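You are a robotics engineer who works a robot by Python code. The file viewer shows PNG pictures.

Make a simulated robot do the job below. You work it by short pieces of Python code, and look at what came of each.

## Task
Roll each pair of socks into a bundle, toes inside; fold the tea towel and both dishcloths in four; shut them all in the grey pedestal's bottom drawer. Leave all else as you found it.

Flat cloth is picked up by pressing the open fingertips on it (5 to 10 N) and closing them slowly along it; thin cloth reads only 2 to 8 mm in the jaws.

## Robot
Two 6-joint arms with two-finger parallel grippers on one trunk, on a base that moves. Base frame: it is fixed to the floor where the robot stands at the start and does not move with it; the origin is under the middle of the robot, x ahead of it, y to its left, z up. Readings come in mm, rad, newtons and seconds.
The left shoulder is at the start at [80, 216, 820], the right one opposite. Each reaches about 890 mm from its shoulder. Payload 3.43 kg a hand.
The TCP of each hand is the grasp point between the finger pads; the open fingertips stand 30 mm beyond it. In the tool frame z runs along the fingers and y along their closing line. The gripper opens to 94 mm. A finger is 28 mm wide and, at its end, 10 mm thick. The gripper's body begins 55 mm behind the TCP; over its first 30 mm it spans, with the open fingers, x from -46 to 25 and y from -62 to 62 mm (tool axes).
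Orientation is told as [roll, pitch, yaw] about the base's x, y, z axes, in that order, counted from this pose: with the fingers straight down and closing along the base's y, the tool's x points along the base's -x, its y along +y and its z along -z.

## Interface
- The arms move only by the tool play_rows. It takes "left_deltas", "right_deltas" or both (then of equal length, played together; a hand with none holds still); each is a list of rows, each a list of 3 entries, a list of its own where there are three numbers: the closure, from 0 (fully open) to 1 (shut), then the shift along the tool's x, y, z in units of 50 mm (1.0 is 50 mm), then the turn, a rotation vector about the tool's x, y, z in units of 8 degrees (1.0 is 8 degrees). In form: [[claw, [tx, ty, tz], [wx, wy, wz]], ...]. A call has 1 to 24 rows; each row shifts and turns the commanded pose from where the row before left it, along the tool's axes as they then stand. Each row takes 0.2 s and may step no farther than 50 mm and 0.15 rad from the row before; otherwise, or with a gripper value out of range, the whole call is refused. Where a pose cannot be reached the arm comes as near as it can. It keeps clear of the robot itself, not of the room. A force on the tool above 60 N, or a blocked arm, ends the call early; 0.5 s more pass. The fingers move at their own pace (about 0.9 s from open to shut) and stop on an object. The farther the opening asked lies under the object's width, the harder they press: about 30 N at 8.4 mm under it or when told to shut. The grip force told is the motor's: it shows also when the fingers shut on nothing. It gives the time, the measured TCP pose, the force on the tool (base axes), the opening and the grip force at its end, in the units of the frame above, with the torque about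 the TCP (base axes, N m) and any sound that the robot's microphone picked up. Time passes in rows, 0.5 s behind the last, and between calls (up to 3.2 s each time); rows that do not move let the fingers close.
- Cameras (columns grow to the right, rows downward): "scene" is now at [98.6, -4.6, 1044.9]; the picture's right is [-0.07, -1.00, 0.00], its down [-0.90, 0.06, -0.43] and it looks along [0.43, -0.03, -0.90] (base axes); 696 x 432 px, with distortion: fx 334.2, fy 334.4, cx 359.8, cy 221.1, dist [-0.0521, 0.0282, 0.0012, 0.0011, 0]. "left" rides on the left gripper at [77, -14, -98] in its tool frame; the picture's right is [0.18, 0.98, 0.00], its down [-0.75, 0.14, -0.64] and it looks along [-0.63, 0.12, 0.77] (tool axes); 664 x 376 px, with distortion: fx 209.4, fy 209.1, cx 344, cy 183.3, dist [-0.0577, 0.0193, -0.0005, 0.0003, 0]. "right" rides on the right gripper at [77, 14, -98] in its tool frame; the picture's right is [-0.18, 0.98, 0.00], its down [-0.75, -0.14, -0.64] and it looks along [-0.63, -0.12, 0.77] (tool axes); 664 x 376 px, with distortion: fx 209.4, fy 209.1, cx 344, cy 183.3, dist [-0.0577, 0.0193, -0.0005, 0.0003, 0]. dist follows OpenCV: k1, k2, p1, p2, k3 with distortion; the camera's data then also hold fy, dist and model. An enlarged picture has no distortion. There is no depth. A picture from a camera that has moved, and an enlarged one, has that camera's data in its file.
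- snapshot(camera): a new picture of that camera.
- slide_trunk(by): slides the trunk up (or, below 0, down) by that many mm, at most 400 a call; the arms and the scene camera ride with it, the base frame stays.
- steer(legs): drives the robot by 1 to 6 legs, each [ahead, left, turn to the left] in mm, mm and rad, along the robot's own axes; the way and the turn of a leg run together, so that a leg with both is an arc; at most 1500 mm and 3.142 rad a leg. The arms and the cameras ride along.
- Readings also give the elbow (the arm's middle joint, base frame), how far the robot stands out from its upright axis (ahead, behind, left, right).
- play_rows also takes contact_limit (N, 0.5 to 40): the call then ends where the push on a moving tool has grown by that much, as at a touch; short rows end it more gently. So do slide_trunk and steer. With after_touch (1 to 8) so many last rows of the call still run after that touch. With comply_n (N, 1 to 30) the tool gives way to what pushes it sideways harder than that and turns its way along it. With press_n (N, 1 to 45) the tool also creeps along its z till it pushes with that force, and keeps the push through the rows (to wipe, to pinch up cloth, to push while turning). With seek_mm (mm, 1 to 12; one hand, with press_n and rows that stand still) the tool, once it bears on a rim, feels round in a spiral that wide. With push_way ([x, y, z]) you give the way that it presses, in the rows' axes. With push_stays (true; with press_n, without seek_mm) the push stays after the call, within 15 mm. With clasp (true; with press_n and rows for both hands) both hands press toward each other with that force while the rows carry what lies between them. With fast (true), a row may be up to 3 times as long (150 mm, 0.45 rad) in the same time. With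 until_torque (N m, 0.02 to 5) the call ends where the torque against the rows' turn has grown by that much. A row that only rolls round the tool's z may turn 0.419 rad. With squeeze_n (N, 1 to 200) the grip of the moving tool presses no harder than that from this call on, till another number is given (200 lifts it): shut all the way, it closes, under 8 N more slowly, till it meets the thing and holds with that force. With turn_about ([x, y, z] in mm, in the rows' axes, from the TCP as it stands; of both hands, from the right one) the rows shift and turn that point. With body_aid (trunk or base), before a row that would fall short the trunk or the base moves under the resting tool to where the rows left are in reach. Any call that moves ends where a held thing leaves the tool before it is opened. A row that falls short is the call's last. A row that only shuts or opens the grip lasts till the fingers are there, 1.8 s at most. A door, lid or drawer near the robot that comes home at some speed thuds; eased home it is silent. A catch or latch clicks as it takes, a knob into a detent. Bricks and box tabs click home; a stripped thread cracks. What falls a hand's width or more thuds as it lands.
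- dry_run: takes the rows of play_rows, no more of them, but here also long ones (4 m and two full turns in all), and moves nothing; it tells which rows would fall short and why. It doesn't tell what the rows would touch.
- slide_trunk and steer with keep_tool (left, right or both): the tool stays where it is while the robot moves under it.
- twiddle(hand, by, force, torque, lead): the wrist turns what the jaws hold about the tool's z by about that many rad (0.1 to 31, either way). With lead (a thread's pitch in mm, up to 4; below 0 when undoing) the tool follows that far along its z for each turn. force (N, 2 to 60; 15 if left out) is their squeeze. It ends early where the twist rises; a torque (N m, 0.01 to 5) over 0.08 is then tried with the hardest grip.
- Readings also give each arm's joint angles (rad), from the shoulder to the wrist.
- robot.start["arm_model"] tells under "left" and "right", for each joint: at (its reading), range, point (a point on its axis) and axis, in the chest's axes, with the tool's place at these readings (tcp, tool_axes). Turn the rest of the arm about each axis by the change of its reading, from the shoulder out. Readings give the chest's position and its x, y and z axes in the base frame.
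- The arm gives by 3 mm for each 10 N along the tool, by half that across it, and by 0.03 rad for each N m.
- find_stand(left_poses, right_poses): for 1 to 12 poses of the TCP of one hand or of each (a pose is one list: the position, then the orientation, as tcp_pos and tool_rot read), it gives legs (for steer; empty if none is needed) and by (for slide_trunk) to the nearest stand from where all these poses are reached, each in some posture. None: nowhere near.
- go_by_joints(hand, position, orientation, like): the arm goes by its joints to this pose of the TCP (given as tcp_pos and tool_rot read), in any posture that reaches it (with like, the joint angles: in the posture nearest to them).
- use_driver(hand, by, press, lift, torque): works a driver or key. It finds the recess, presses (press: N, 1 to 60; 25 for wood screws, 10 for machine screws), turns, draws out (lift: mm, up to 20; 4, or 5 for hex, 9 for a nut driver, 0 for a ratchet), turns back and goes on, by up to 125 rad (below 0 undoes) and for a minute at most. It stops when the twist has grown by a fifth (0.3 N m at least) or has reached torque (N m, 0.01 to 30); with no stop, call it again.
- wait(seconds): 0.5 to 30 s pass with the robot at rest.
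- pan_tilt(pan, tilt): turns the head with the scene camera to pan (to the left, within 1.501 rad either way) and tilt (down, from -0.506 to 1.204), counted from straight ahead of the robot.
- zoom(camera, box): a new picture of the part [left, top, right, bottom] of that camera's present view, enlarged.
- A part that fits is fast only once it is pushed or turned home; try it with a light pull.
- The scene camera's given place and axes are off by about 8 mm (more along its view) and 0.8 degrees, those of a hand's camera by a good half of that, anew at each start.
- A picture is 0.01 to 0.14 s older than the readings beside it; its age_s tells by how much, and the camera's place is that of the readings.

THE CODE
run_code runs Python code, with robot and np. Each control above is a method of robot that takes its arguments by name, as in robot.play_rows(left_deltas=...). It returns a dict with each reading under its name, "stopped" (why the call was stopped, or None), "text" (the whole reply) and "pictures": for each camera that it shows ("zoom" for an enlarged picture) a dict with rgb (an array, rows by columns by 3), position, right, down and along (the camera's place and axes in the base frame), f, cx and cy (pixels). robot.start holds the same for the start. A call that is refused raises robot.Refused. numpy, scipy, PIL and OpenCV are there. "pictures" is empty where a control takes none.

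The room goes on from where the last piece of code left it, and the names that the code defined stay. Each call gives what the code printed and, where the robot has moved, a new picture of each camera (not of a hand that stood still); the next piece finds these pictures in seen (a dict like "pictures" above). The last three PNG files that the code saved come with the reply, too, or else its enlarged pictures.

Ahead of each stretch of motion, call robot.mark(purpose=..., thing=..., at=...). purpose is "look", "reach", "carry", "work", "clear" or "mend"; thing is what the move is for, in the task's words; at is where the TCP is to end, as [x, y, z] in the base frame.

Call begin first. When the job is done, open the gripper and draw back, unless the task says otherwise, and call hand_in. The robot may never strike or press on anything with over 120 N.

Request:
begin()

```text
The code runs in /workdir/runs/start0.
t: 0.0
left_tcp_pos: [305.2, 93.3, 342.0]
left_tool_rot: [0.0, 0.0, 0.0]
left_ft_force: [0.0, 0.0, 0.0]
left_wrist_torque: [0.0, 0.0, 0.0]
left_grip_width: 94.0
left_finger_force: 0.0
left_joint angles: [-0.497, -0.243, 0.0, 2.21, 0.0, -1.965, 0.497]
left_elbow: [35.0, 240.0, 459.0]
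right_tcp_pos: [359.4, -151.0, 352.9]
right_tool_rot: [0.0, -0.004, 0.0]
right_ft_force: [0.0, 0.0, 0.0]
right_wrist_torque: [0.0, 0.0, 0.0]
right_grip_width: 94.0
right_finger_force: 0.1
right_joint angles: [-0.227, -0.148, 0.0, 2.161, 0.0, -2.011, 0.227]
right_elbow: [64.0, -219.0, 456.0]
trunk travel left (down, up): [-151.0, 689.0]
robot x, y, heading: [0.1, -0.5, -0.006]
stands out: [410.0, 330.0, 310.0, 300.0]
chest position: [0.1, -0.0, 819.5]
chest axes: [[1.0, 0.0, -0.0001], [0.0, 1.0, 0.0], [0.0001, 0.0, 1.0]]
head pan, tilt: [-0.068, 1.127]
at 0 s; pictures: scene, right, left
```

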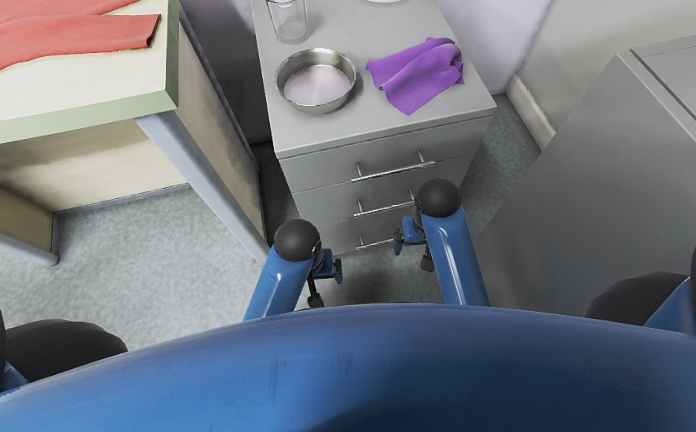

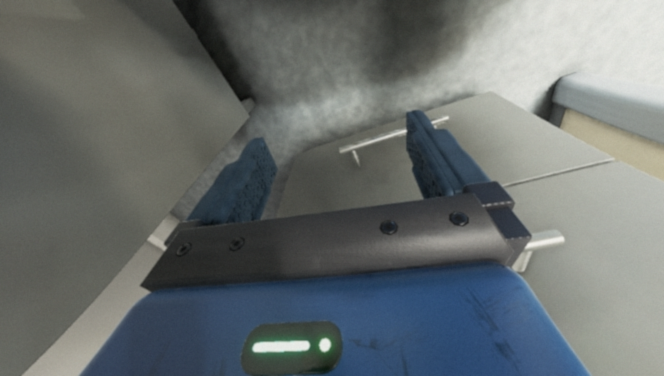

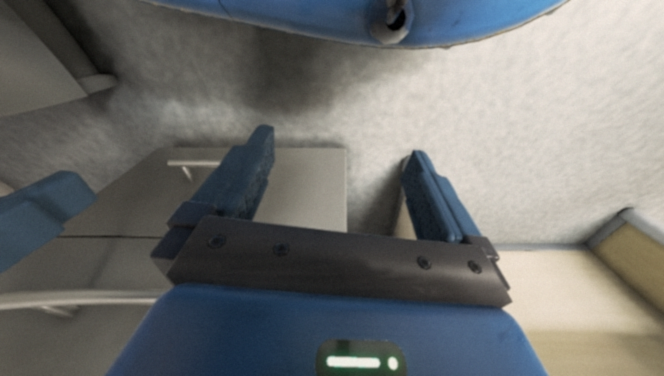

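```python
import json
for k,v in robot.start.items():
    if k not in('pictures',): print(k, v if k!='text' else '')
for k,p in robot.start['pictures'].items():
    print(k,{a:b for a,b in p.items() if a!='rgb'})
print([m for m in dir(robot) if not m.startswith('_')])
```

```text
stopped None
text 
t 0.0
left_tcp_pos [305.2, 93.3, 342.0]
left_tool_rot [0.0, 0.0, 0.0]
left_ft_force [0.0, 0.0, 0.0]
left_wrist_torque [0.0, 0.0, 0.0]
left_grip_width 94.0
left_finger_force 0.0
left_joint angles [-0.497, -0.243, 0.0, 2.21, 0.0, -1.965, 0.497]
left_elbow [35.0, 240.0, 459.0]
right_tcp_pos [359.4, -151.0, 352.9]
right_tool_rot [0.0, -0.004, 0.0]
right_ft_force [0.0, 0.0, 0.0]
right_wrist_torque [0.0, 0.0, 0.0]
right_grip_width 94.0
right_finger_force 0.1
right_joint angles [-0.227, -0.148, 0.0, 2.161, 0.0, -2.011, 0.227]
right_elbow [64.0, -219.0, 456.0]
trunk travel left (down, up) [-151.0, 689.0]
robot x, y, heading [0.1, -0.5, -0.006]
stands out [410.0, 330.0, 310.0, 300.0]
chest position [0.1, -0.0, 819.5]
chest axes [[1.0, 0.0, -0.0001], [0.0, 1.0, 0.0], [0.0001, 0.0, 1.0]]
head pan, tilt [-0.068, 1.127]
arm_model {'left': {'at': [-0.49759, -0.24312, 0.0, 2.20959, 0.0, -1.96542, 0.49812], 'range': [[-1.8675, 1.8675], [-1.15192, 2.16421], [0.0, 0.0], [0.03491, 2.56563], [-2.86234, 2.86234], [-2.00713, 2.00713], [-3.00197, 3.00197]], 'point': [[79.9, 215.6, 102.1], [79.9, 215.6, 0.2], [56.9, 228.1, -105.3], [34.9, 240.1, -360.5], [129.8, 188.6, -355.5], [304.9, 93.4, -272.2], [304.9, 93.4, -342.2]], 'axis': [[-0.0001, 0.0, 1.0], [-0.4774, -0.8787, -0.0001], [0.0, 0.0, 0.0], [-0.4774, -0.8787, -0.0001], [-0.8108, 0.4405, -0.3856], [-0.4774, -0.8787, 0.0], [-0.0011, 0.0006, 1.0]], 'slides': [False, False, False, False, False, False, False], 'tcp': [305.1, 93.3, -477.2], 'tool_axes':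 [[-1.0, -0.0005, -0.0011], [-0.0005, 1.0, -0.0006], [0.0011, -0.0006, -1.0]]}, 'right': {'at': [-0.22777, -0.14765, 0.0, 2.16072, -0.00035, -2.00992, 0.22759], 'range': [[-1.8675, 1.8675], [-1.15192, 2.16421], [0.0, 0.0], [0.03491, 2.56563], [-2.86234, 2.86234], [-2.00713, 2.00713], [-3.00197, 3.00197]], 'point': [[79.9, -215.6, 102.1], [79.9, -215.6, 0.2], [64.3, -219.2, -107.3], [63.6, -219.4, -363.7], [168.5, -195.1, -353.7], [358.7, -151.0, -261.3], [358.9, -151.0, -331.3]], 'axis': [[0.0001, 0.0, -1.0], [0.2258, -0.9742, 0.0], [0.0, 0.0, 0.0], [0.2258, -0.9742, 0.0], [0.8805, 0.2041, 0.428], [0.2256, -0.9742, 0.0004], [0.0031, 0.0003, -1.0]], 'slides': [False, False, False, False, False, False, False], 'tcp': [359.3, -151.0, -466.3], 'tool_axes': [[-1.0, 0.0001, -0.0031], [0.0001, 1.0, 0.0003], [0.0031, 0.0003, -1.0]]}}
scene {'position': array([  98.6,   -4.6, 1044.9]), 'right': array([-0.068 , -0.9977,  0.    ]), 'down': array([-0.9009,  0.0614, -0.4296]), 'along': array([ 0.4286, -0.0292, -0.903 ]), 'f': 334.2, 'cx': 359.8, 'cy': 221.1, 'fy': 334.4, 'dist': array([-0.0521,  0.0282,  0.0012,  0.0011,  0.    ]), 'model': 'radial', 'age_s': 0.021}
right {'position': array([ 282.2, -136.2,  451.1]), 'right': array([0.1855, 0.9827, 0.001 ]), 'down': array([ 0.7519, -0.1426,  0.6436]), 'along': array([ 0.6326, -0.1186, -0.7653]), 'f': 209.4, 'cx': 344.0, 'cy': 183.3, 'fy': 209.1, 'dist': array([-0.0577,  0.0193, -0.0005,  0.0003,  0.    ]), 'model': 'radial', 'age_s': 0.027}
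left {'position': array([228.4,  79.8, 440.4]), 'right': array([-1.832e-01,  9.831e-01, -4.000e-04]), 'down': array([0.7536, 0.1407, 0.6422]), 'along': array([ 0.6313,  0.1173, -0.7666]), 'f': 209.4, 'cx': 344.0, 'cy': 183.3, 'fy': 209.1, 'dist': array([-0.0577,  0.0193, -0.0005,  0.0003,  0.    ]), 'model': 'radial', 'age_s': 0.033}
['Refused', 'start']
at 0 s; pictures: none, as the robot has not moved
```

```python
import cv2, os
from PIL import Image
from scipy.spatial.transform import Rotation as Rot
PICS={}
def save(p,name,scale=1):
    im=Image.fromarray(np.asarray(p['rgb']).astype(np.uint8))
    if scale!=1: im=im.resize((int(im.width*scale),int(im.height*scale)),Image.LANCZOS)
    im.save(name+'.png'); PICS[name]=p
def ray(p,u,v):
    f=p['f']; fy=p.get('fy',f)
    if 'dist' in p and p['dist'] is not None:
        K=np.array([[f,0,p['cx']],[0,fy,p['cy']],[0,0,1.]])
        x,y=cv2.undistortPoints(np.array([[[u,v]]],float),K,np.array(p['dist'],float))[0,0]
    else: x,y=(u-p['cx'])/f,(v-p['cy'])/fy
    d=x*np.array(p['right'])+y*np.array(p['down'])+np.array(p['along'])
    return np.array(p['position'],float),d/np.linalg.norm(d)
def onz(p,u,v,z):
    o,d=ray(p,u,v); return o+d*(z-o[2])/d[2]
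def proj(p,X):
    X=np.atleast_2d(np.array(X,float))-np.array(p['position'])
    c=np.stack([X@np.array(p['right']),X@np.array(p['down']),X@np.array(p['along'])],1)
    K=np.array([[p['f'],0,p['cx']],[0,p.get('fy',p['f']),p['cy']],[0,0,1.]])
    d=np.array(p['dist'],float) if p.get('dist') is not None else np.zeros(5)
    return cv2.projectPoints(c.reshape(-1,1,3),np.zeros(3),np.zeros(3),K,d)[0].reshape(-1,2)
def tri(obs):
    A=np.zeros((3,3));b=np.zeros(3);rs=[]
    for p,u,v in obs:
        o,d=ray(p,u,v);M=np.eye(3)-np.outer(d,d);A+=M;b+=M@o;rs.append((o,M))
    X=np.linalg.solve(A,b)
    return X,[round(float(np.linalg.norm(M@(X-o))),1) for o,M in rs]
np.set_printoptions(precision=3,suppress=True,linewidth=160)
PICS['s0']=robot.start['pictures']['scene'];PICS['l0']=robot.start['pictures']['left'];PICS['r0']=robot.start['pictures']['right']
robot.mark(purpose='look',thing='socks, tea towel and dishcloths',at=[305,93,342])
r=robot.pan_tilt(pan=0.0,tilt=0.65); print(r['text']); print(r['pictures'].keys())
save(robot.snapshot(camera='scene')['pictures']['scene'],'s1',1.5)
r=robot.pan_tilt(pan=0.9,tilt=0.6)
save(robot.snapshot(camera='scene')['pictures']['scene'],'s2',1.5)
```

```text
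t: 1.3
left_tcp_pos: [305.2, 93.3, 342.0]
left_tool_rot: [0.0, -0.002, 0.0]
left_ft_force: [0.1, -0.1, 0.0]
left_wrist_torque: [0.04, 0.0, 0.0]
left_grip_width: 94.0
left_finger_force: 0.0
left_joint angles: [-0.497, -0.243, 0.0, 2.21, 0.0, -1.965, 0.497]
left_elbow: [35.0, 240.0, 459.0]
right_tcp_pos: [359.4, -151.0, 352.9]
right_tool_rot: [0.0, -0.004, 0.0]
right_ft_force: [0.1, 0.0, 0.0]
right_wrist_torque: [0.0, 0.02, 0.0]
right_grip_width: 94.0
right_finger_force: 0.0
right_joint angles: [-0.227, -0.148, 0.0, 2.161, 0.0, -2.011, 0.227]
right_elbow: [64.0, -219.0, 456.0]
trunk travel left (down, up): [-151.0, 689.0]
robot x, y, heading: [0.1, -0.5, -0.006]
stands out: [410.0, 330.0, 310.0, 300.0]
chest position: [0.1, -0.0, 819.5]
chest axes: [[1.0, 0.0, -0.0001], [0.0, 1.0, 0.0], [0.0001, 0.0, 1.0]]
head pan, tilt: [0.0, 0.651]
dict_keys([])
at 3 s; pictures: scene, s1.png, s2.png
```

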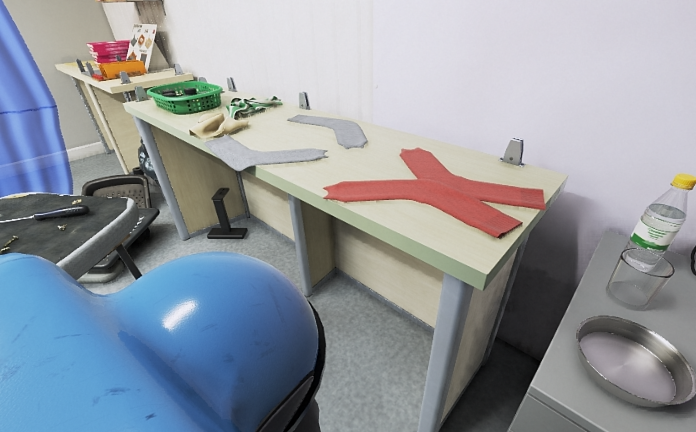

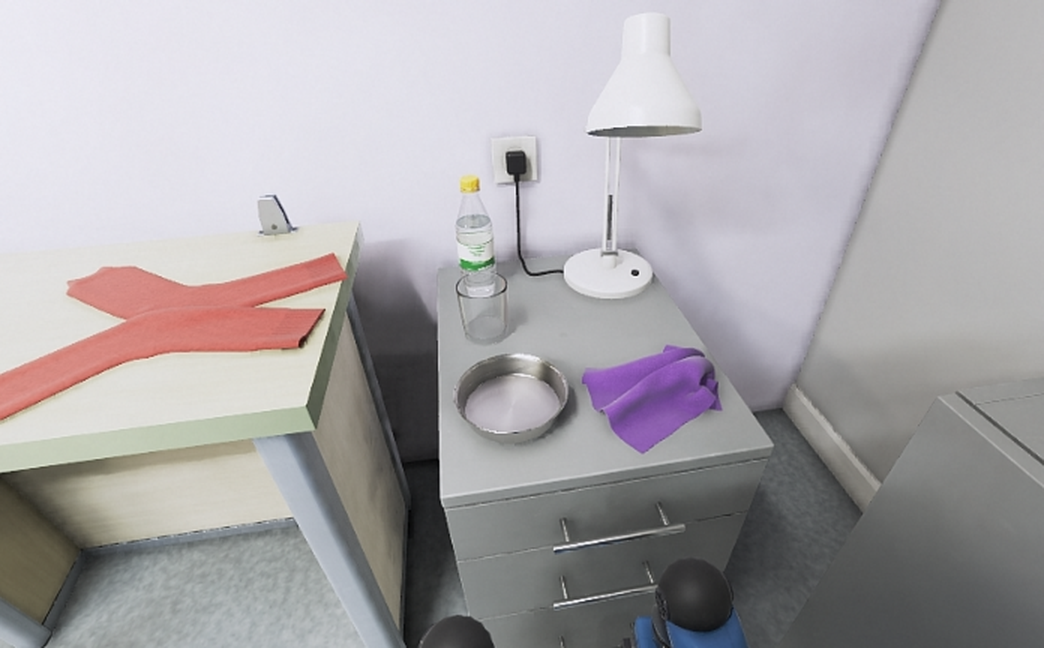

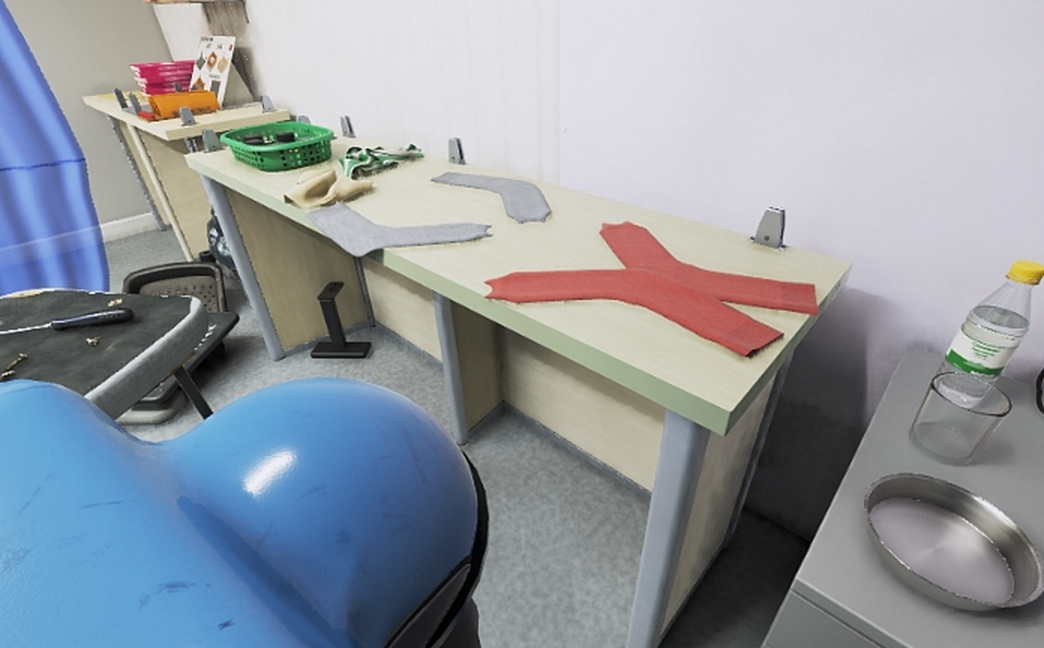

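```python
save(robot.zoom(camera='scene',box=[110,60,330,190])['pictures']['zoom'],'z1')
r=robot.pan_tilt(pan=1.5,tilt=0.55)
save(robot.snapshot(camera='scene')['pictures']['scene'],'s3',1.5)
```

```text
at 4 s; pictures: scene, z1.png, s3.png
```

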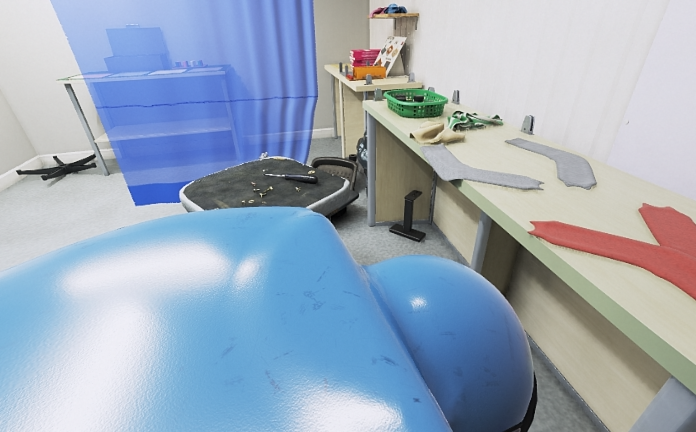

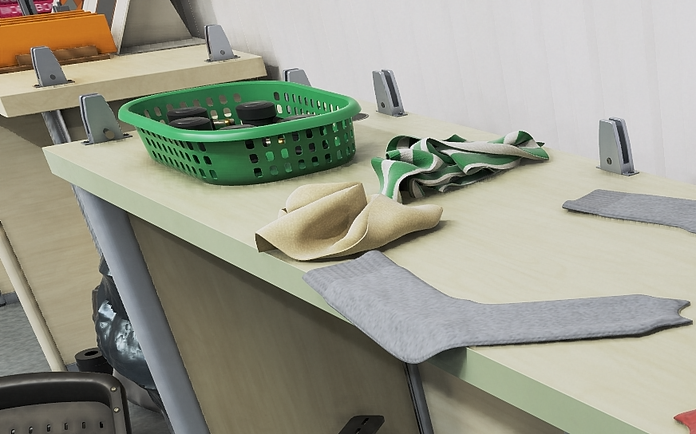

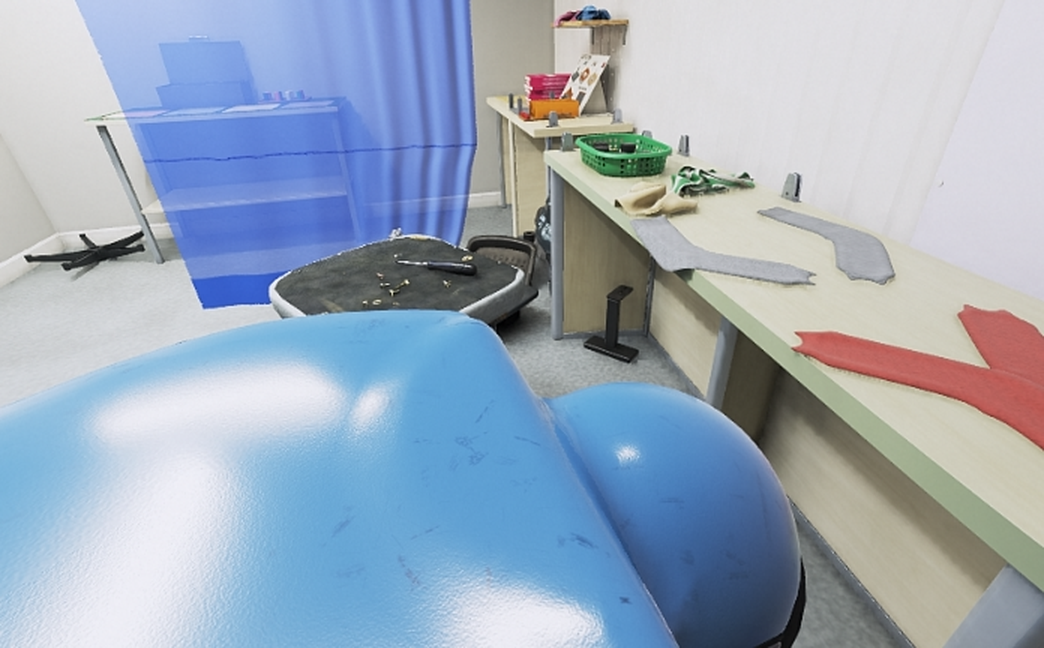

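```python
r=robot.pan_tilt(pan=-1.0,tilt=0.6)
save(robot.snapshot(camera='scene')['pictures']['scene'],'s4',1.5)
save(PICS['s0'],'s0',2); save(PICS['r0'],'r0',2)
```

```text
at 7 s; pictures: scene, s4.png, s0.png, r0.png
```

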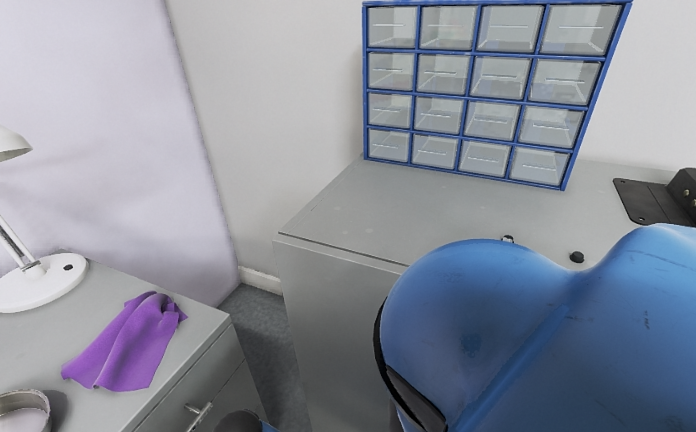

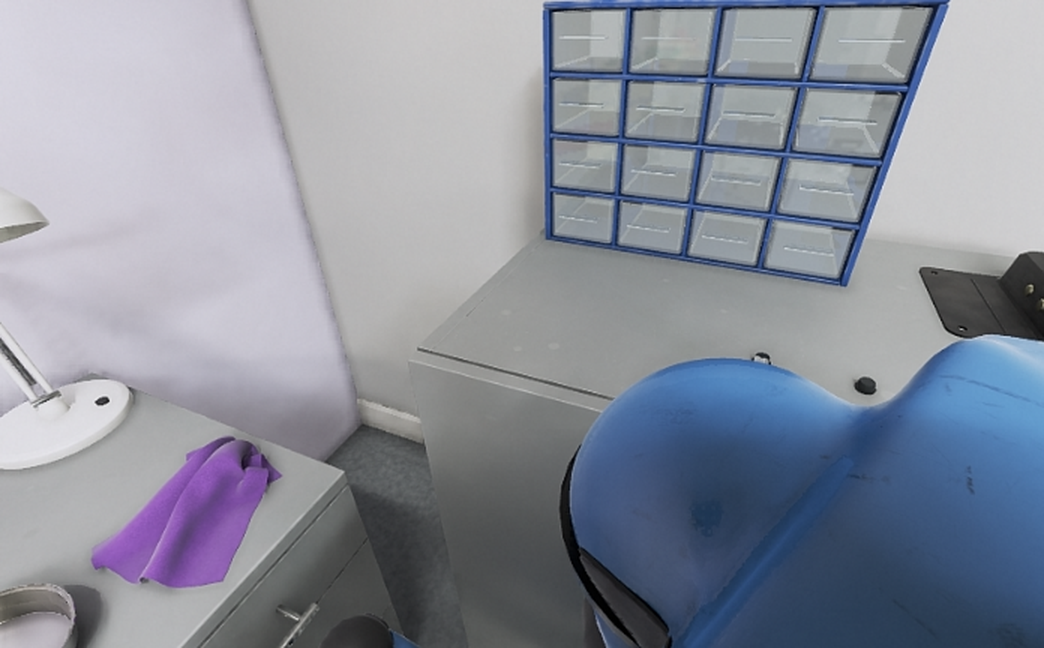

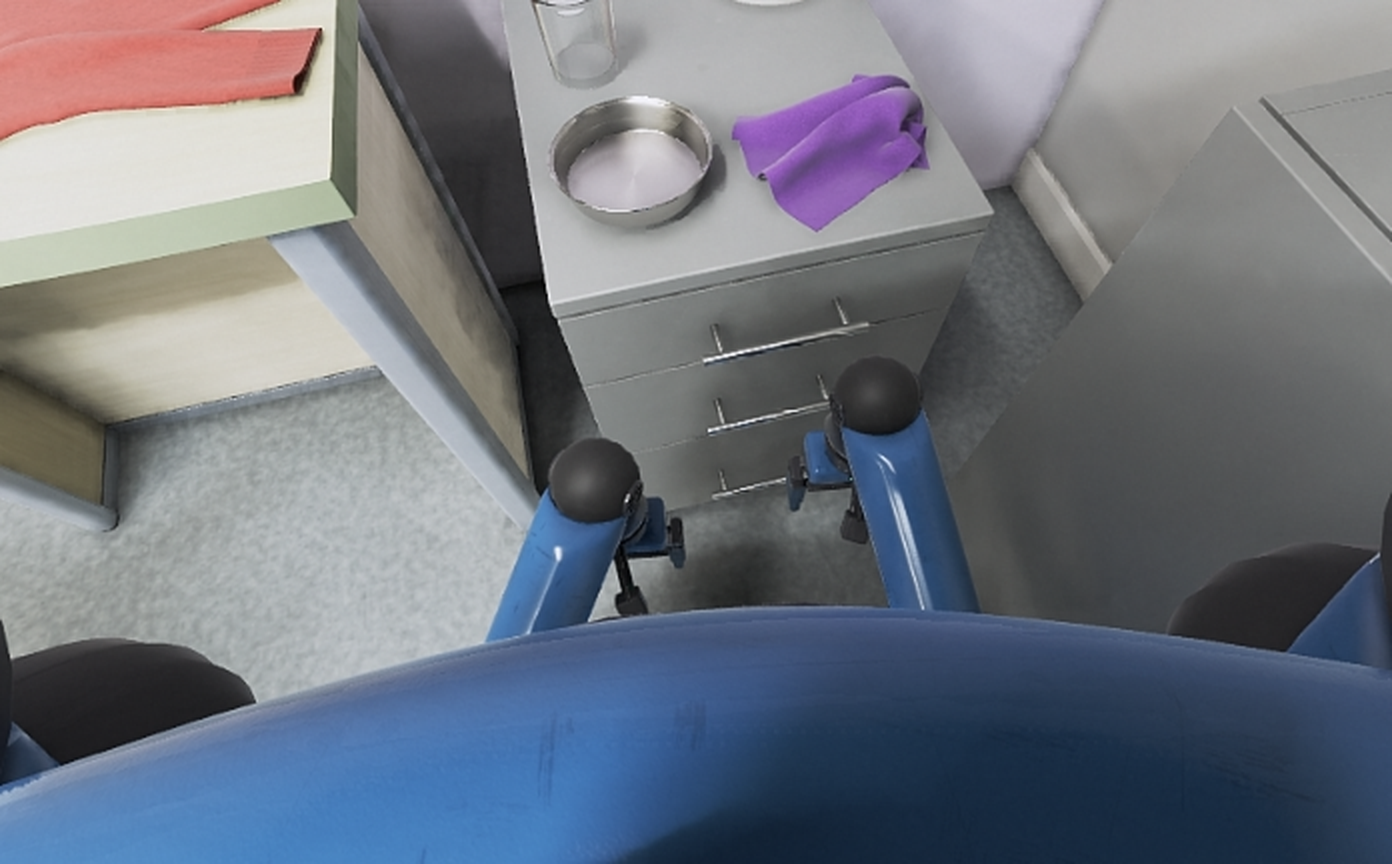

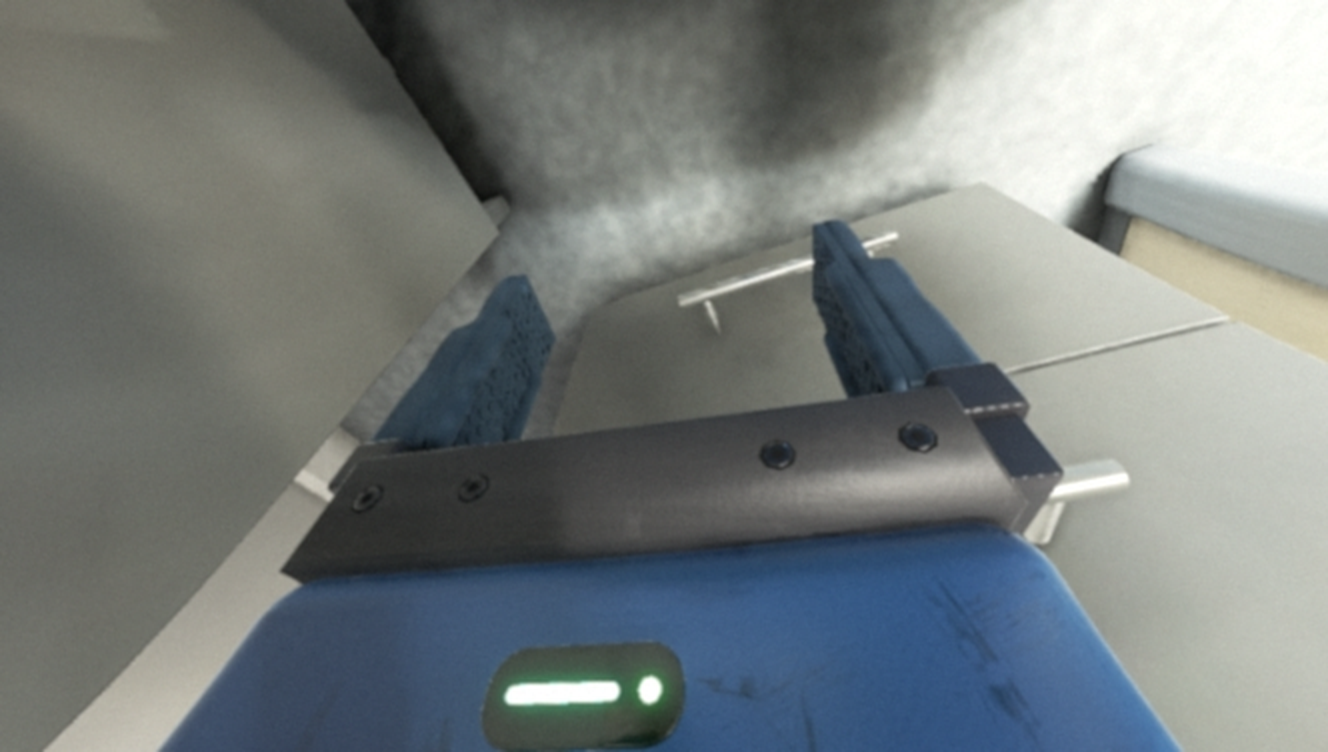

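```python
s0,r0,l0=PICS['s0'],PICS['r0'],PICS['l0']
print('bottom handle left end',tri([(s0,712/2,496/2),(r0,897/2,236/2)]))
print('mid handle left end',tri([(s0,708/2,432/2),(r0,1128/2,475/2)]))
print('bottom handle right end',tri([(l0,168,163),(r0,680/2,301/2)]))
print('bottom left corner',tri([(l0,346,148),(r0,980/2,184/2)]))
print('bottom right corner',tri([(l0,157,149),(r0,590/2,310/2)]))
for nm,(u,v) in dict(tableleg=(530/2,530/2),midleg=(108/2,528/2),wallfloor=(520/2,287/2),corner=(1010/2,187/2),cab=(955/2,470/2)).items(): print(nm,onz(s0,u,v,0))
for z in (500,550,600,650): print(z,onz(s0,553/2,306/2,z),onz(s0,992/2,212/2,z))
for z in (700,720,750): print(z,onz(s0,331/2,180/2,z))
s3=PICS['s3']
for z in (0,300,450):
  print(z,[onz(s3,u/1.5,v/1.5,z).round() for u,v in [(270,295),(400,235),(525,275),(490,320),(537,293),(555,338),(610,355)]])
```

```text
bottom handle left end (array([425.288, -15.549, 175.597]), [4.1, 4.1])
mid handle left end (array([428.228, -11.89 , 371.379]), [4.0, 4.0])
bottom handle right end (array([ 461.48 , -173.24 ,  159.973]), [6.8, 6.8])
bottom left corner (array([457.413, 126.2  ,  31.655]), [5.0, 5.0])
bottom right corner (array([ 525.98 , -293.674,   40.446]), [8.7, 8.7])
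tableleg [457.068 282.298   0.   ]
midleg [507.041 994.362   0.   ]
wallfloor [958.103 330.051   0.   ]
corner [1159.665 -703.342    0.   ]
cab [ 515.052 -435.483    0.   ]
500 [520.117 134.854 500.   ] [ 615.923 -338.999  500.   ]
550 [481.438 122.058 550.   ] [ 568.454 -308.315  550.   ]
600 [442.76  109.262 600.   ] [ 520.984 -277.63   600.   ]
650 [404.082  96.465 650.   ] [ 473.515 -246.946  650.   ]
700 [490.724 250.141 700.   ]
720 [467.985 235.369 720.   ]
750 [433.878 213.211 750.   ]
0 [array([-1105.,  2315.,     0.]), array([-605., 3075.,    0.]), array([ 134., 2439.,    0.]), array([ -40., 1993.,    0.]), array([ 182., 2233.,    0.]), array([ 227., 1827.,    0.]), array([ 428., 1688.,    0.])]
300 [array([-792., 1710.,  300.]), array([-429., 2262.,  300.]), array([ 108., 1800.,  300.]), array([ -19., 1476.,  300.]), array([ 142., 1651.,  300.]), array([ 175., 1355.,  300.]), array([ 321., 1255.,  300.])]
450 [array([-636., 1407.,  450.]), array([-341., 1855.,  450.]), array([  95., 1480.,  450.]), array([  -8., 1218.,  450.]), array([ 123., 1359.,  450.]), array([ 150., 1119.,  450.]), array([ 268., 1038.,  450.])]
at 7 s; pictures: none, as the robot has not moved
```

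```python
robot.mark(purpose='reach',thing='socks on the table',at=[305,93,742])
r=robot.slide_trunk(by=400); print(r['text'])
r=robot.pan_tilt(pan=0.9,tilt=0.75)
save(robot.snapshot(camera='scene')['pictures']['scene'],'s5',2)
```

```text
t: 12.1
left_tcp_pos: [305.1, 93.5, 740.7]
left_tool_rot: [0.0, 0.0, 0.0]
left_ft_force: [-0.2, 2.4, -0.4]
left_wrist_torque: [-0.31, 0.14, -0.06]
left_grip_width: 94.0
left_finger_force: 0.0
left_joint angles: [-0.497, -0.244, 0.0, 2.206, 0.0, -1.962, 0.497]
left_elbow: [34.0, 240.0, 859.0]
right_tcp_pos: [359.9, -150.7, 751.8]
right_tool_rot: [0.0, -0.004, 0.0]
right_ft_force: [0.5, 0.4, 0.2]
right_wrist_torque: [0.04, 0.01, -0.04]
right_grip_width: 94.0
right_finger_force: 0.0
right_joint angles: [-0.229, -0.148, 0.0, 2.157, 0.0, -2.005, 0.229]
right_elbow: [64.0, -219.0, 856.0]
trunk travel left (down, up): [-551.0, 289.0]
robot x, y, heading: [0.1, -0.5, -0.006]
stands out: [410.0, 330.0, 310.0, 300.0]
chest position: [0.2, -0.0, 1219.6]
chest axes: [[1.0, 0.0, -0.0002], [0.0, 1.0, 0.0], [0.0002, 0.0, 1.0]]
head pan, tilt: [-1.0, 0.6]
at 14 s; pictures: scene, right, left, s5.png
```

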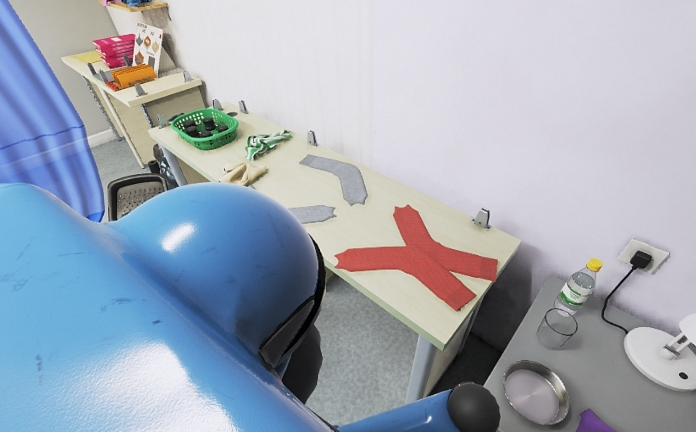

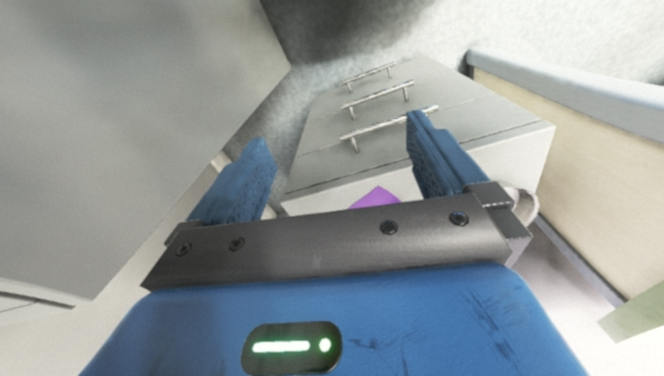

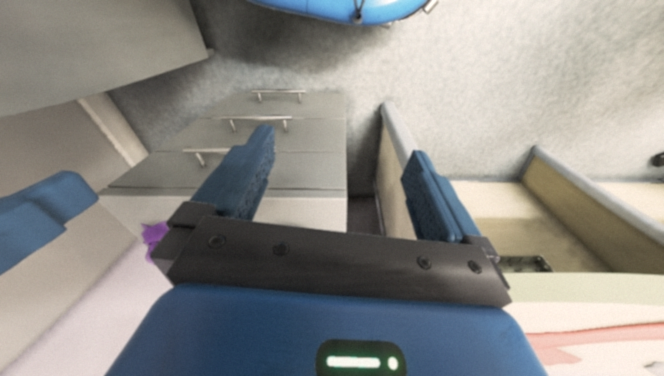

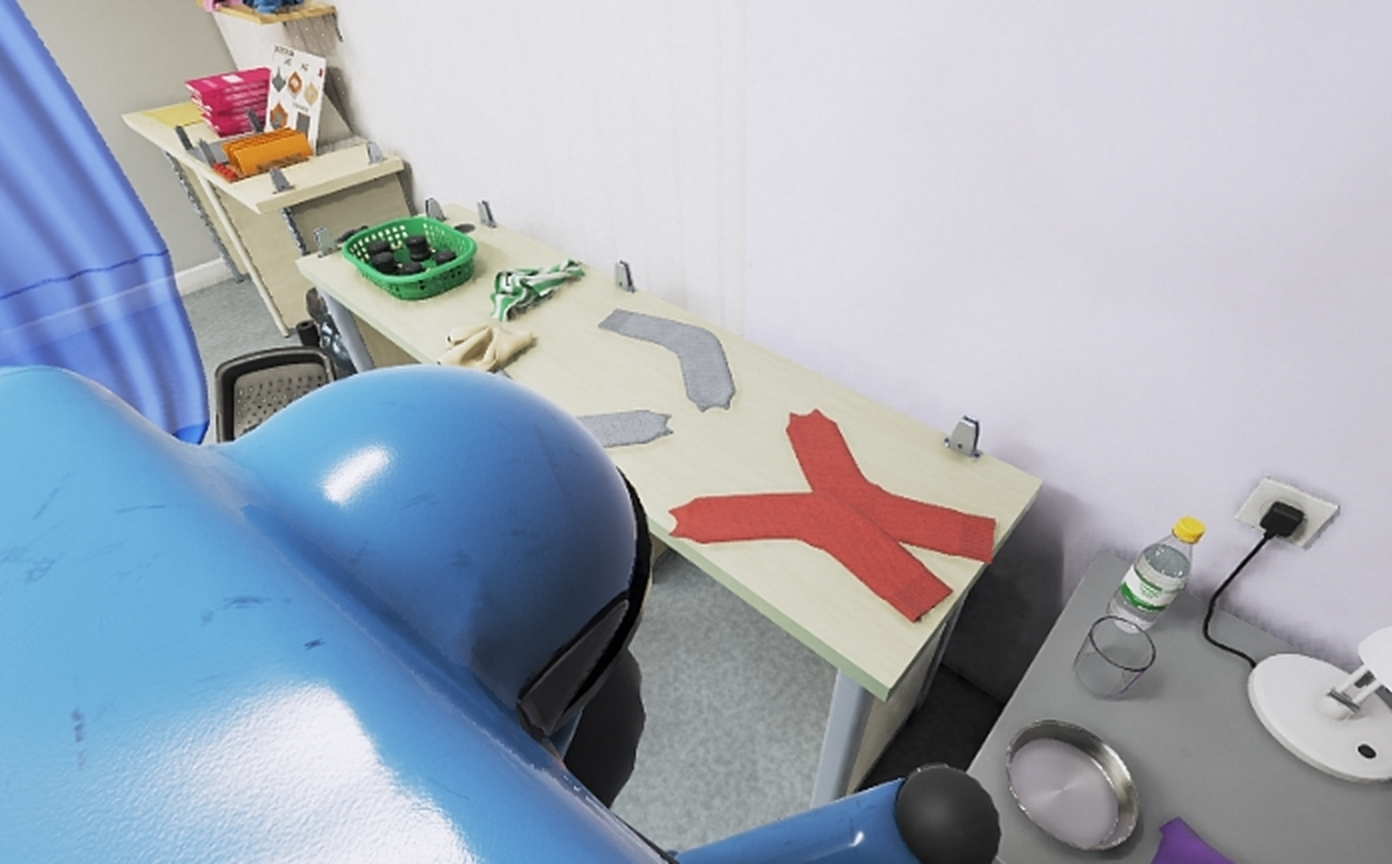

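```python
s2,s5=PICS['s2'],PICS['s5']
P=dict(fr=((726,416),(889,688)),br=((852,263),(1042,482)),fl=((185,156),(297,261)),cuff1=((752,357),(917,622)),cuff2=((816,314),(991,562)),toe=((486,297),(670,535)))
for k,(a,b) in P.items(): print(k,tri([(s2,a[0]/1.5,a[1]/1.5),(s5,b[0]/2,b[1]/2)]))
def topdown(p,z,x0,x1,y0,y1,s=1.0,grid=50,name=None,frame=None):
    # image: up = +x, left = +y
    H=int((x1-x0)*s);W=int((y1-y0)*s)
    xs=x1-(np.arange(H)+.5)/s; ys=y1-(np.arange(W)+.5)/s
    X,Y=np.meshgrid(xs,ys,indexing='ij')
    Pn=np.stack([X,Y,np.full_like(X,z)],-1).reshape(-1,3)
    if frame is not None: Pn=frame(Pn)
    c=Pn-np.array(p['position']); a=c@np.array(p['along'])
    x=c@np.array(p['right'])/a; y=c@np.array(p['down'])/a
    ok=(a>1)&(x*x+y*y<4.5)
    if p.get('dist') is not None:
        k1,k2,p1,p2,k3=p['dist']; r2=x*x+y*y; g=1+k1*r2+k2*r2**2+k3*r2**3
        x,y=x*g+2*p1*x*y+p2*(r2+2*x*x), y*g+p1*(r2+2*y*y)+2*p2*x*y
    u=np.where(ok,x*p['f']+p['cx'],-10).reshape(H,W).astype(np.float32); v=np.where(ok,y*p.get('fy',p['f'])+p['cy'],-10).reshape(H,W).astype(np.float32)
    im=cv2.remap(np.asarray(p['rgb']).astype(np.uint8),u,v,cv2.INTER_CUBIC)
    raw=im.copy()
    if grid:
        ov=im.copy()
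        for gx in range(int(np.ceil(x0/grid))*grid,int(x1)+1,grid):
            r_=int((x1-gx)*s); cv2.line(ov,(0,r_),(W,r_),(0,0,255) if gx%(2*grid)==0 else (0,160,255),1)
        for gy in range(int(np.ceil(y0/grid))*grid,int(y1)+1,grid):
            c_=int((y1-gy)*s); cv2.line(ov,(c_,0),(c_,H),(0,0,255) if gy%(2*grid)==0 else (0,160,255),1)
        im=cv2.addWeighted(ov,.3,im,.7,0)
        for gx in range(int(np.ceil(x0/grid))*grid,int(x1)+1,grid):
            if gx%(2*grid)==0 or s*grid>60: cv2.putText(im,str(gx),(2,int((x1-gx)*s)-2),0,.45,(0,0,0),1,cv2.LINE_AA)
        for gy in range(int(np.ceil(y0/grid))*grid,int(y1)+1,grid):
            if gy%(2*grid)==0 or s*grid>60: cv2.putText(im,str(gy),(int((y1-gy)*s)+2,12),0,.45,(0,0,0),1,cv2.LINE_AA)
    if name: Image.fromarray(im).save(name+'.png')
    return raw
topdown(s5,740,50,1000,100,1900,0.8,name='t5');
topdown(s2,740,50,1000,100,1900,0.8,name='t2');
```

```text
fr (array([474.456, 247.722, 733.188]), [4.9, 4.9])
br (array([901.035, 317.423, 747.77 ]), [3.3, 3.3])
fl (array([ 191.826, 1873.053,  708.43 ]), [0.1, 0.1])
cuff1 (array([559.627, 278.505, 750.58 ]), [3.0, 3.0])
cuff2 (array([712.433, 278.232, 747.523]), [4.6, 4.6])
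toe (array([400.461, 581.935, 747.686]), [1.6, 1.6])
at 14 s; pictures: t5.png, t2.png
```

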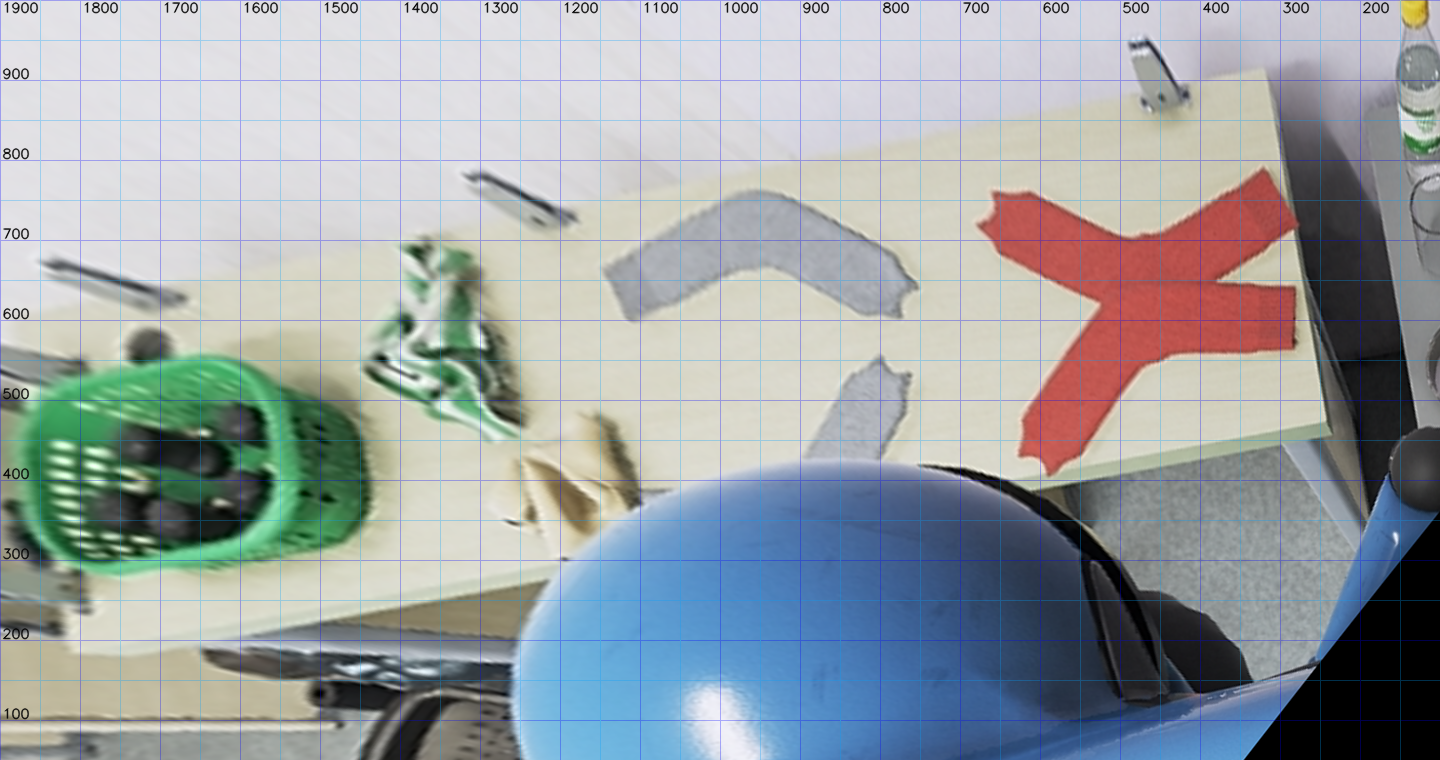

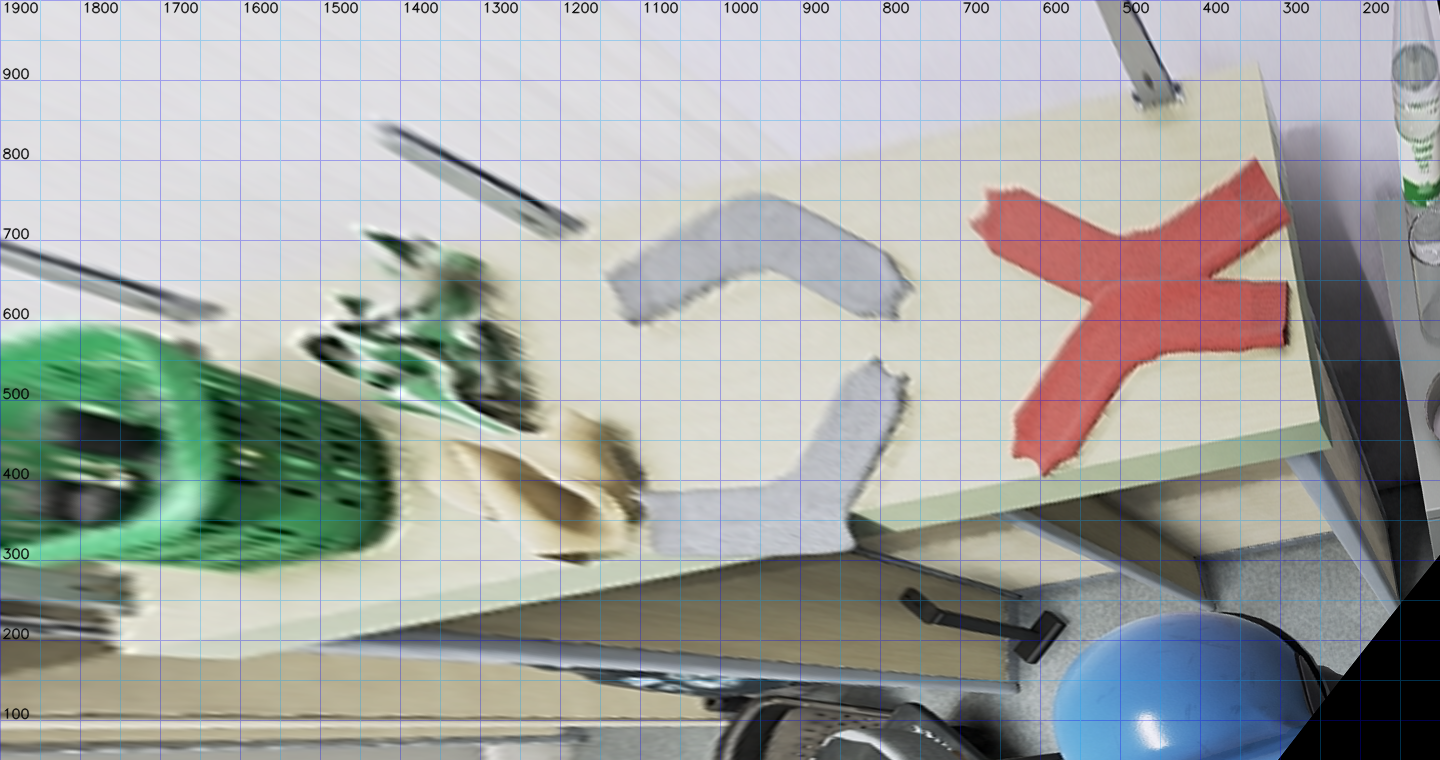

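```python
r=robot.pan_tilt(pan=1.5,tilt=0.55)
save(robot.snapshot(camera='scene')['pictures']['scene'],'s6',2)
save(PICS['s3'],'s3',2)
```

```text
at 16 s; pictures: scene, s6.png, s3.png
```

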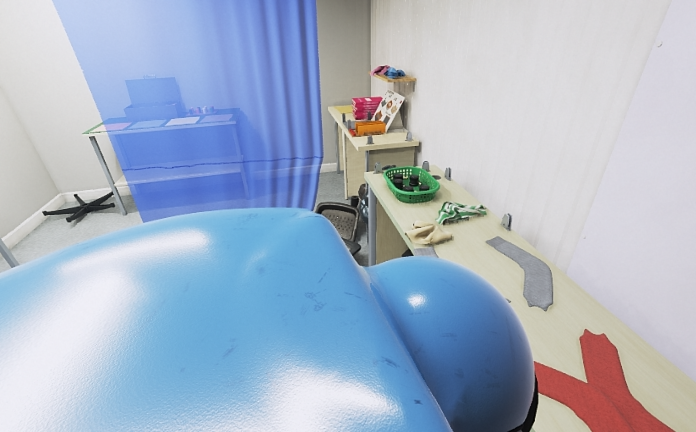

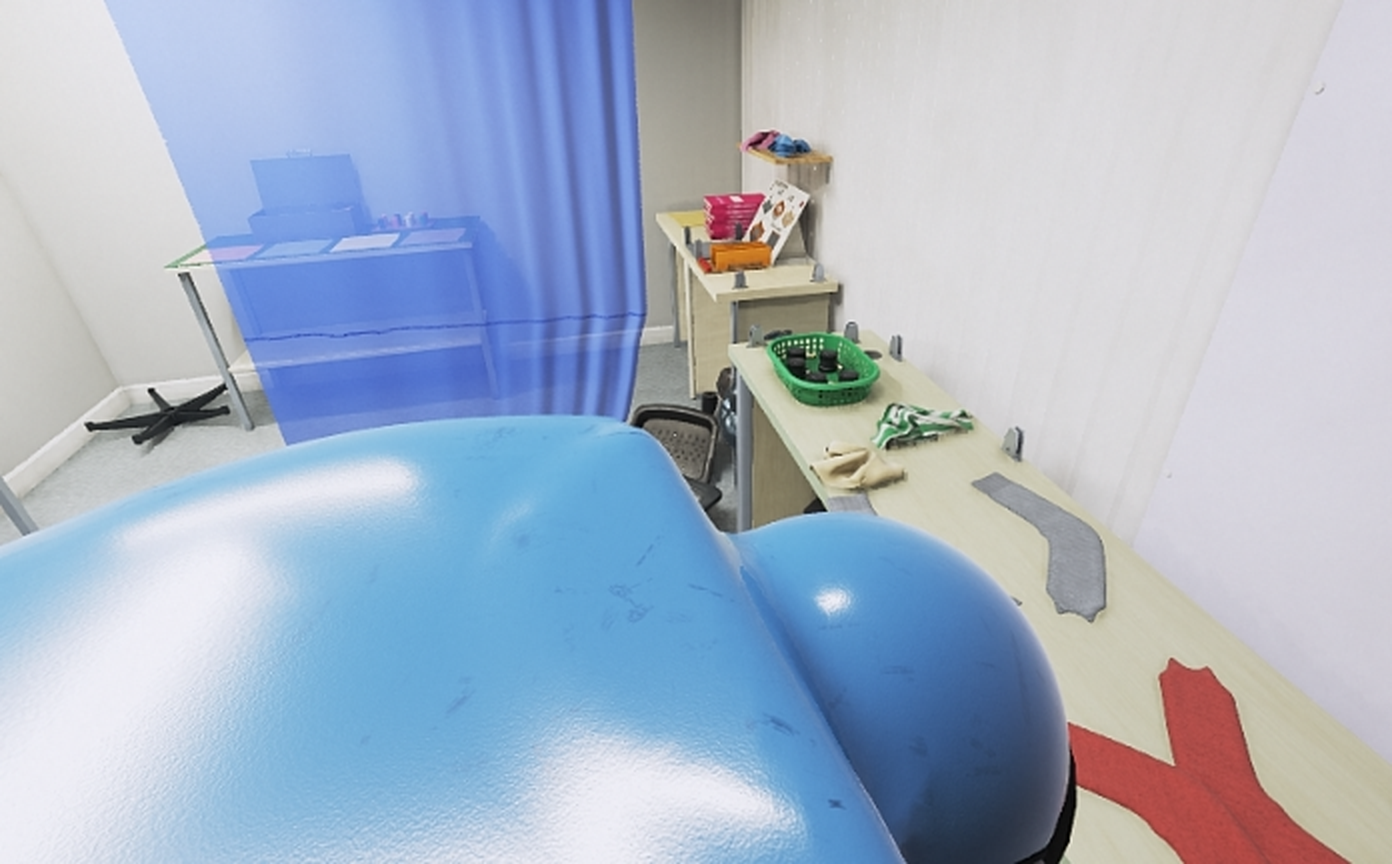

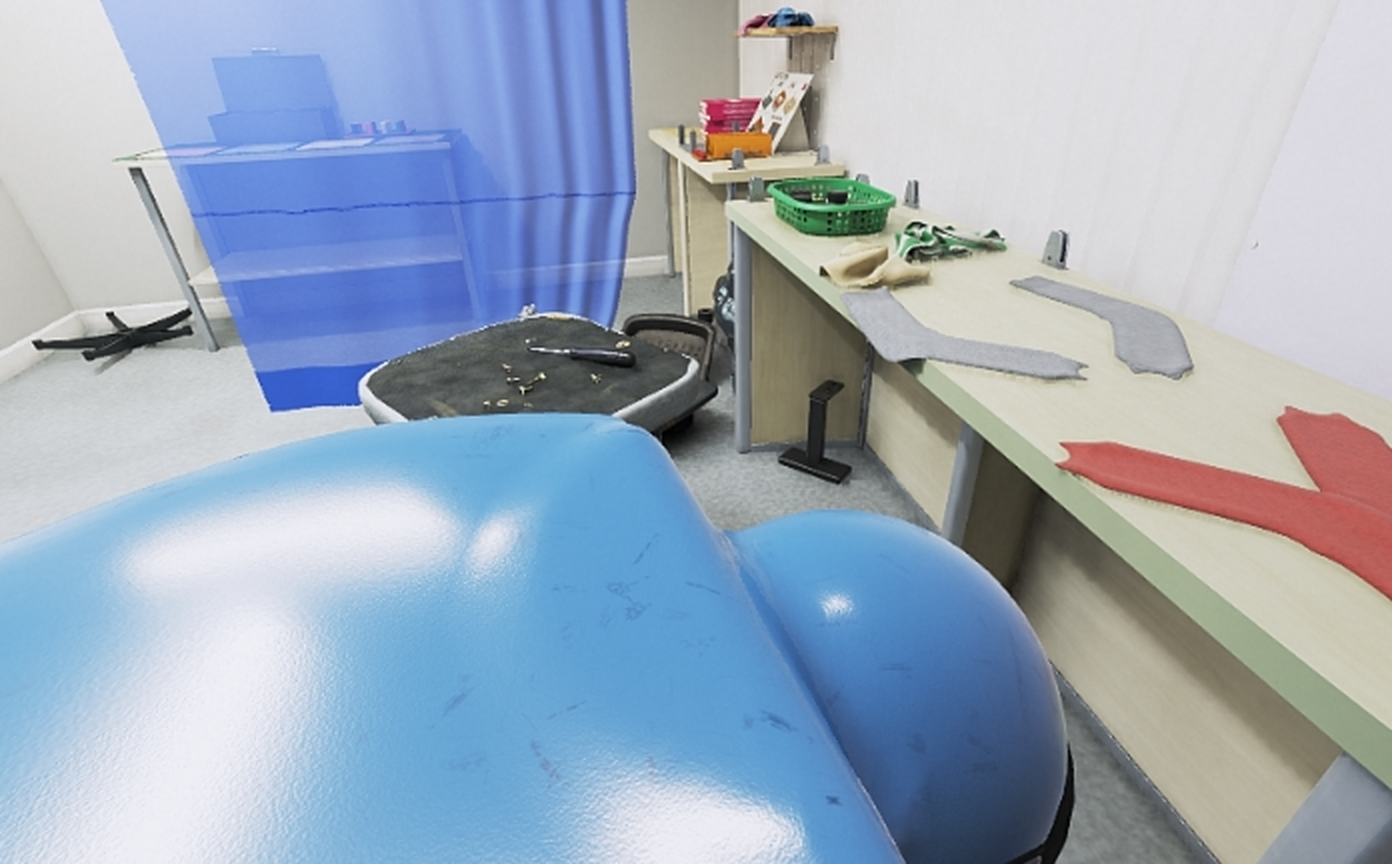

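```python
PICS['l1']=robot.snapshot(camera='left')['pictures']['left']
topdown(PICS['l1'],0,-400,1000,-500,2000,0.5,grid=100,name='f1');
s3,s6=PICS['s3'],PICS['s6']
for z in (200,300,400,450,500,600,700):
    X=onz(s3,545/2,315/2,z); 
    print(z,X.round(),proj(s6,X)*2, 'left',onz(s3,360/2,385/2,z).round(),'right',onz(s3,700/2,368/2,z).round(),'near',onz(s2,95/1.5,418/1.5,z).round(), 'sd len',np.linalg.norm(onz(s3,527/2,349/2,z)-onz(s3,635/2,360/2,z)).round())
print(tri([(s3,715/2,392/2),(s6,721/2,495/2)]),tri([(s3,712/2,330/2),(s6,716/2,418/2)]))
save(s2,'s2',2)
```

```text
200 [-441. 2511.  200.] [[559.811 410.327]] left [-918. 1968.  200.] right [ 116. 2003.  200.] near [-238. 1504.  200.] sd len 383.0
300 [-387. 2243.  300.] [[561.331 421.111]] left [-811. 1760.  300.] right [ 107. 1791.  300.] near [-201. 1344.  300.] sd len 340.0
400 [-334. 1974.  400.] [[563.252 434.694]] left [-705. 1552.  400.] right [  99. 1579.  400.] near [-164. 1184.  400.] sd len 297.0
450 [-307. 1840.  450.] [[564.416 442.899]] left [-652. 1448.  450.] right [  94. 1473.  450.] near [-145. 1105.  450.] sd len 276.0
500 [-281. 1706.  500.] [[565.756 452.326]] left [-598. 1344.  500.] right [  90. 1367.  500.] near [-127. 1025.  500.] sd len 255.0
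600 [-227. 1437.  600.] [[569.155 476.128]] left [-492. 1136.  600.] right [  81. 1155.  600.] near [-90. 865. 600.] sd len 212.0
700 [-174. 1168.  700.] [[574.031 510.01 ]] left [-385.  928.  700.] right [ 72. 943. 700.] near [-52. 705. 700.] sd len 169.0
(array([ 170.292, 2005.819,  112.533]), [7.3, 7.3]) (array([ 197.268, 2632.008,   70.425]), [4.3, 4.3])
at 16 s; pictures: f1.png, s2.png
```

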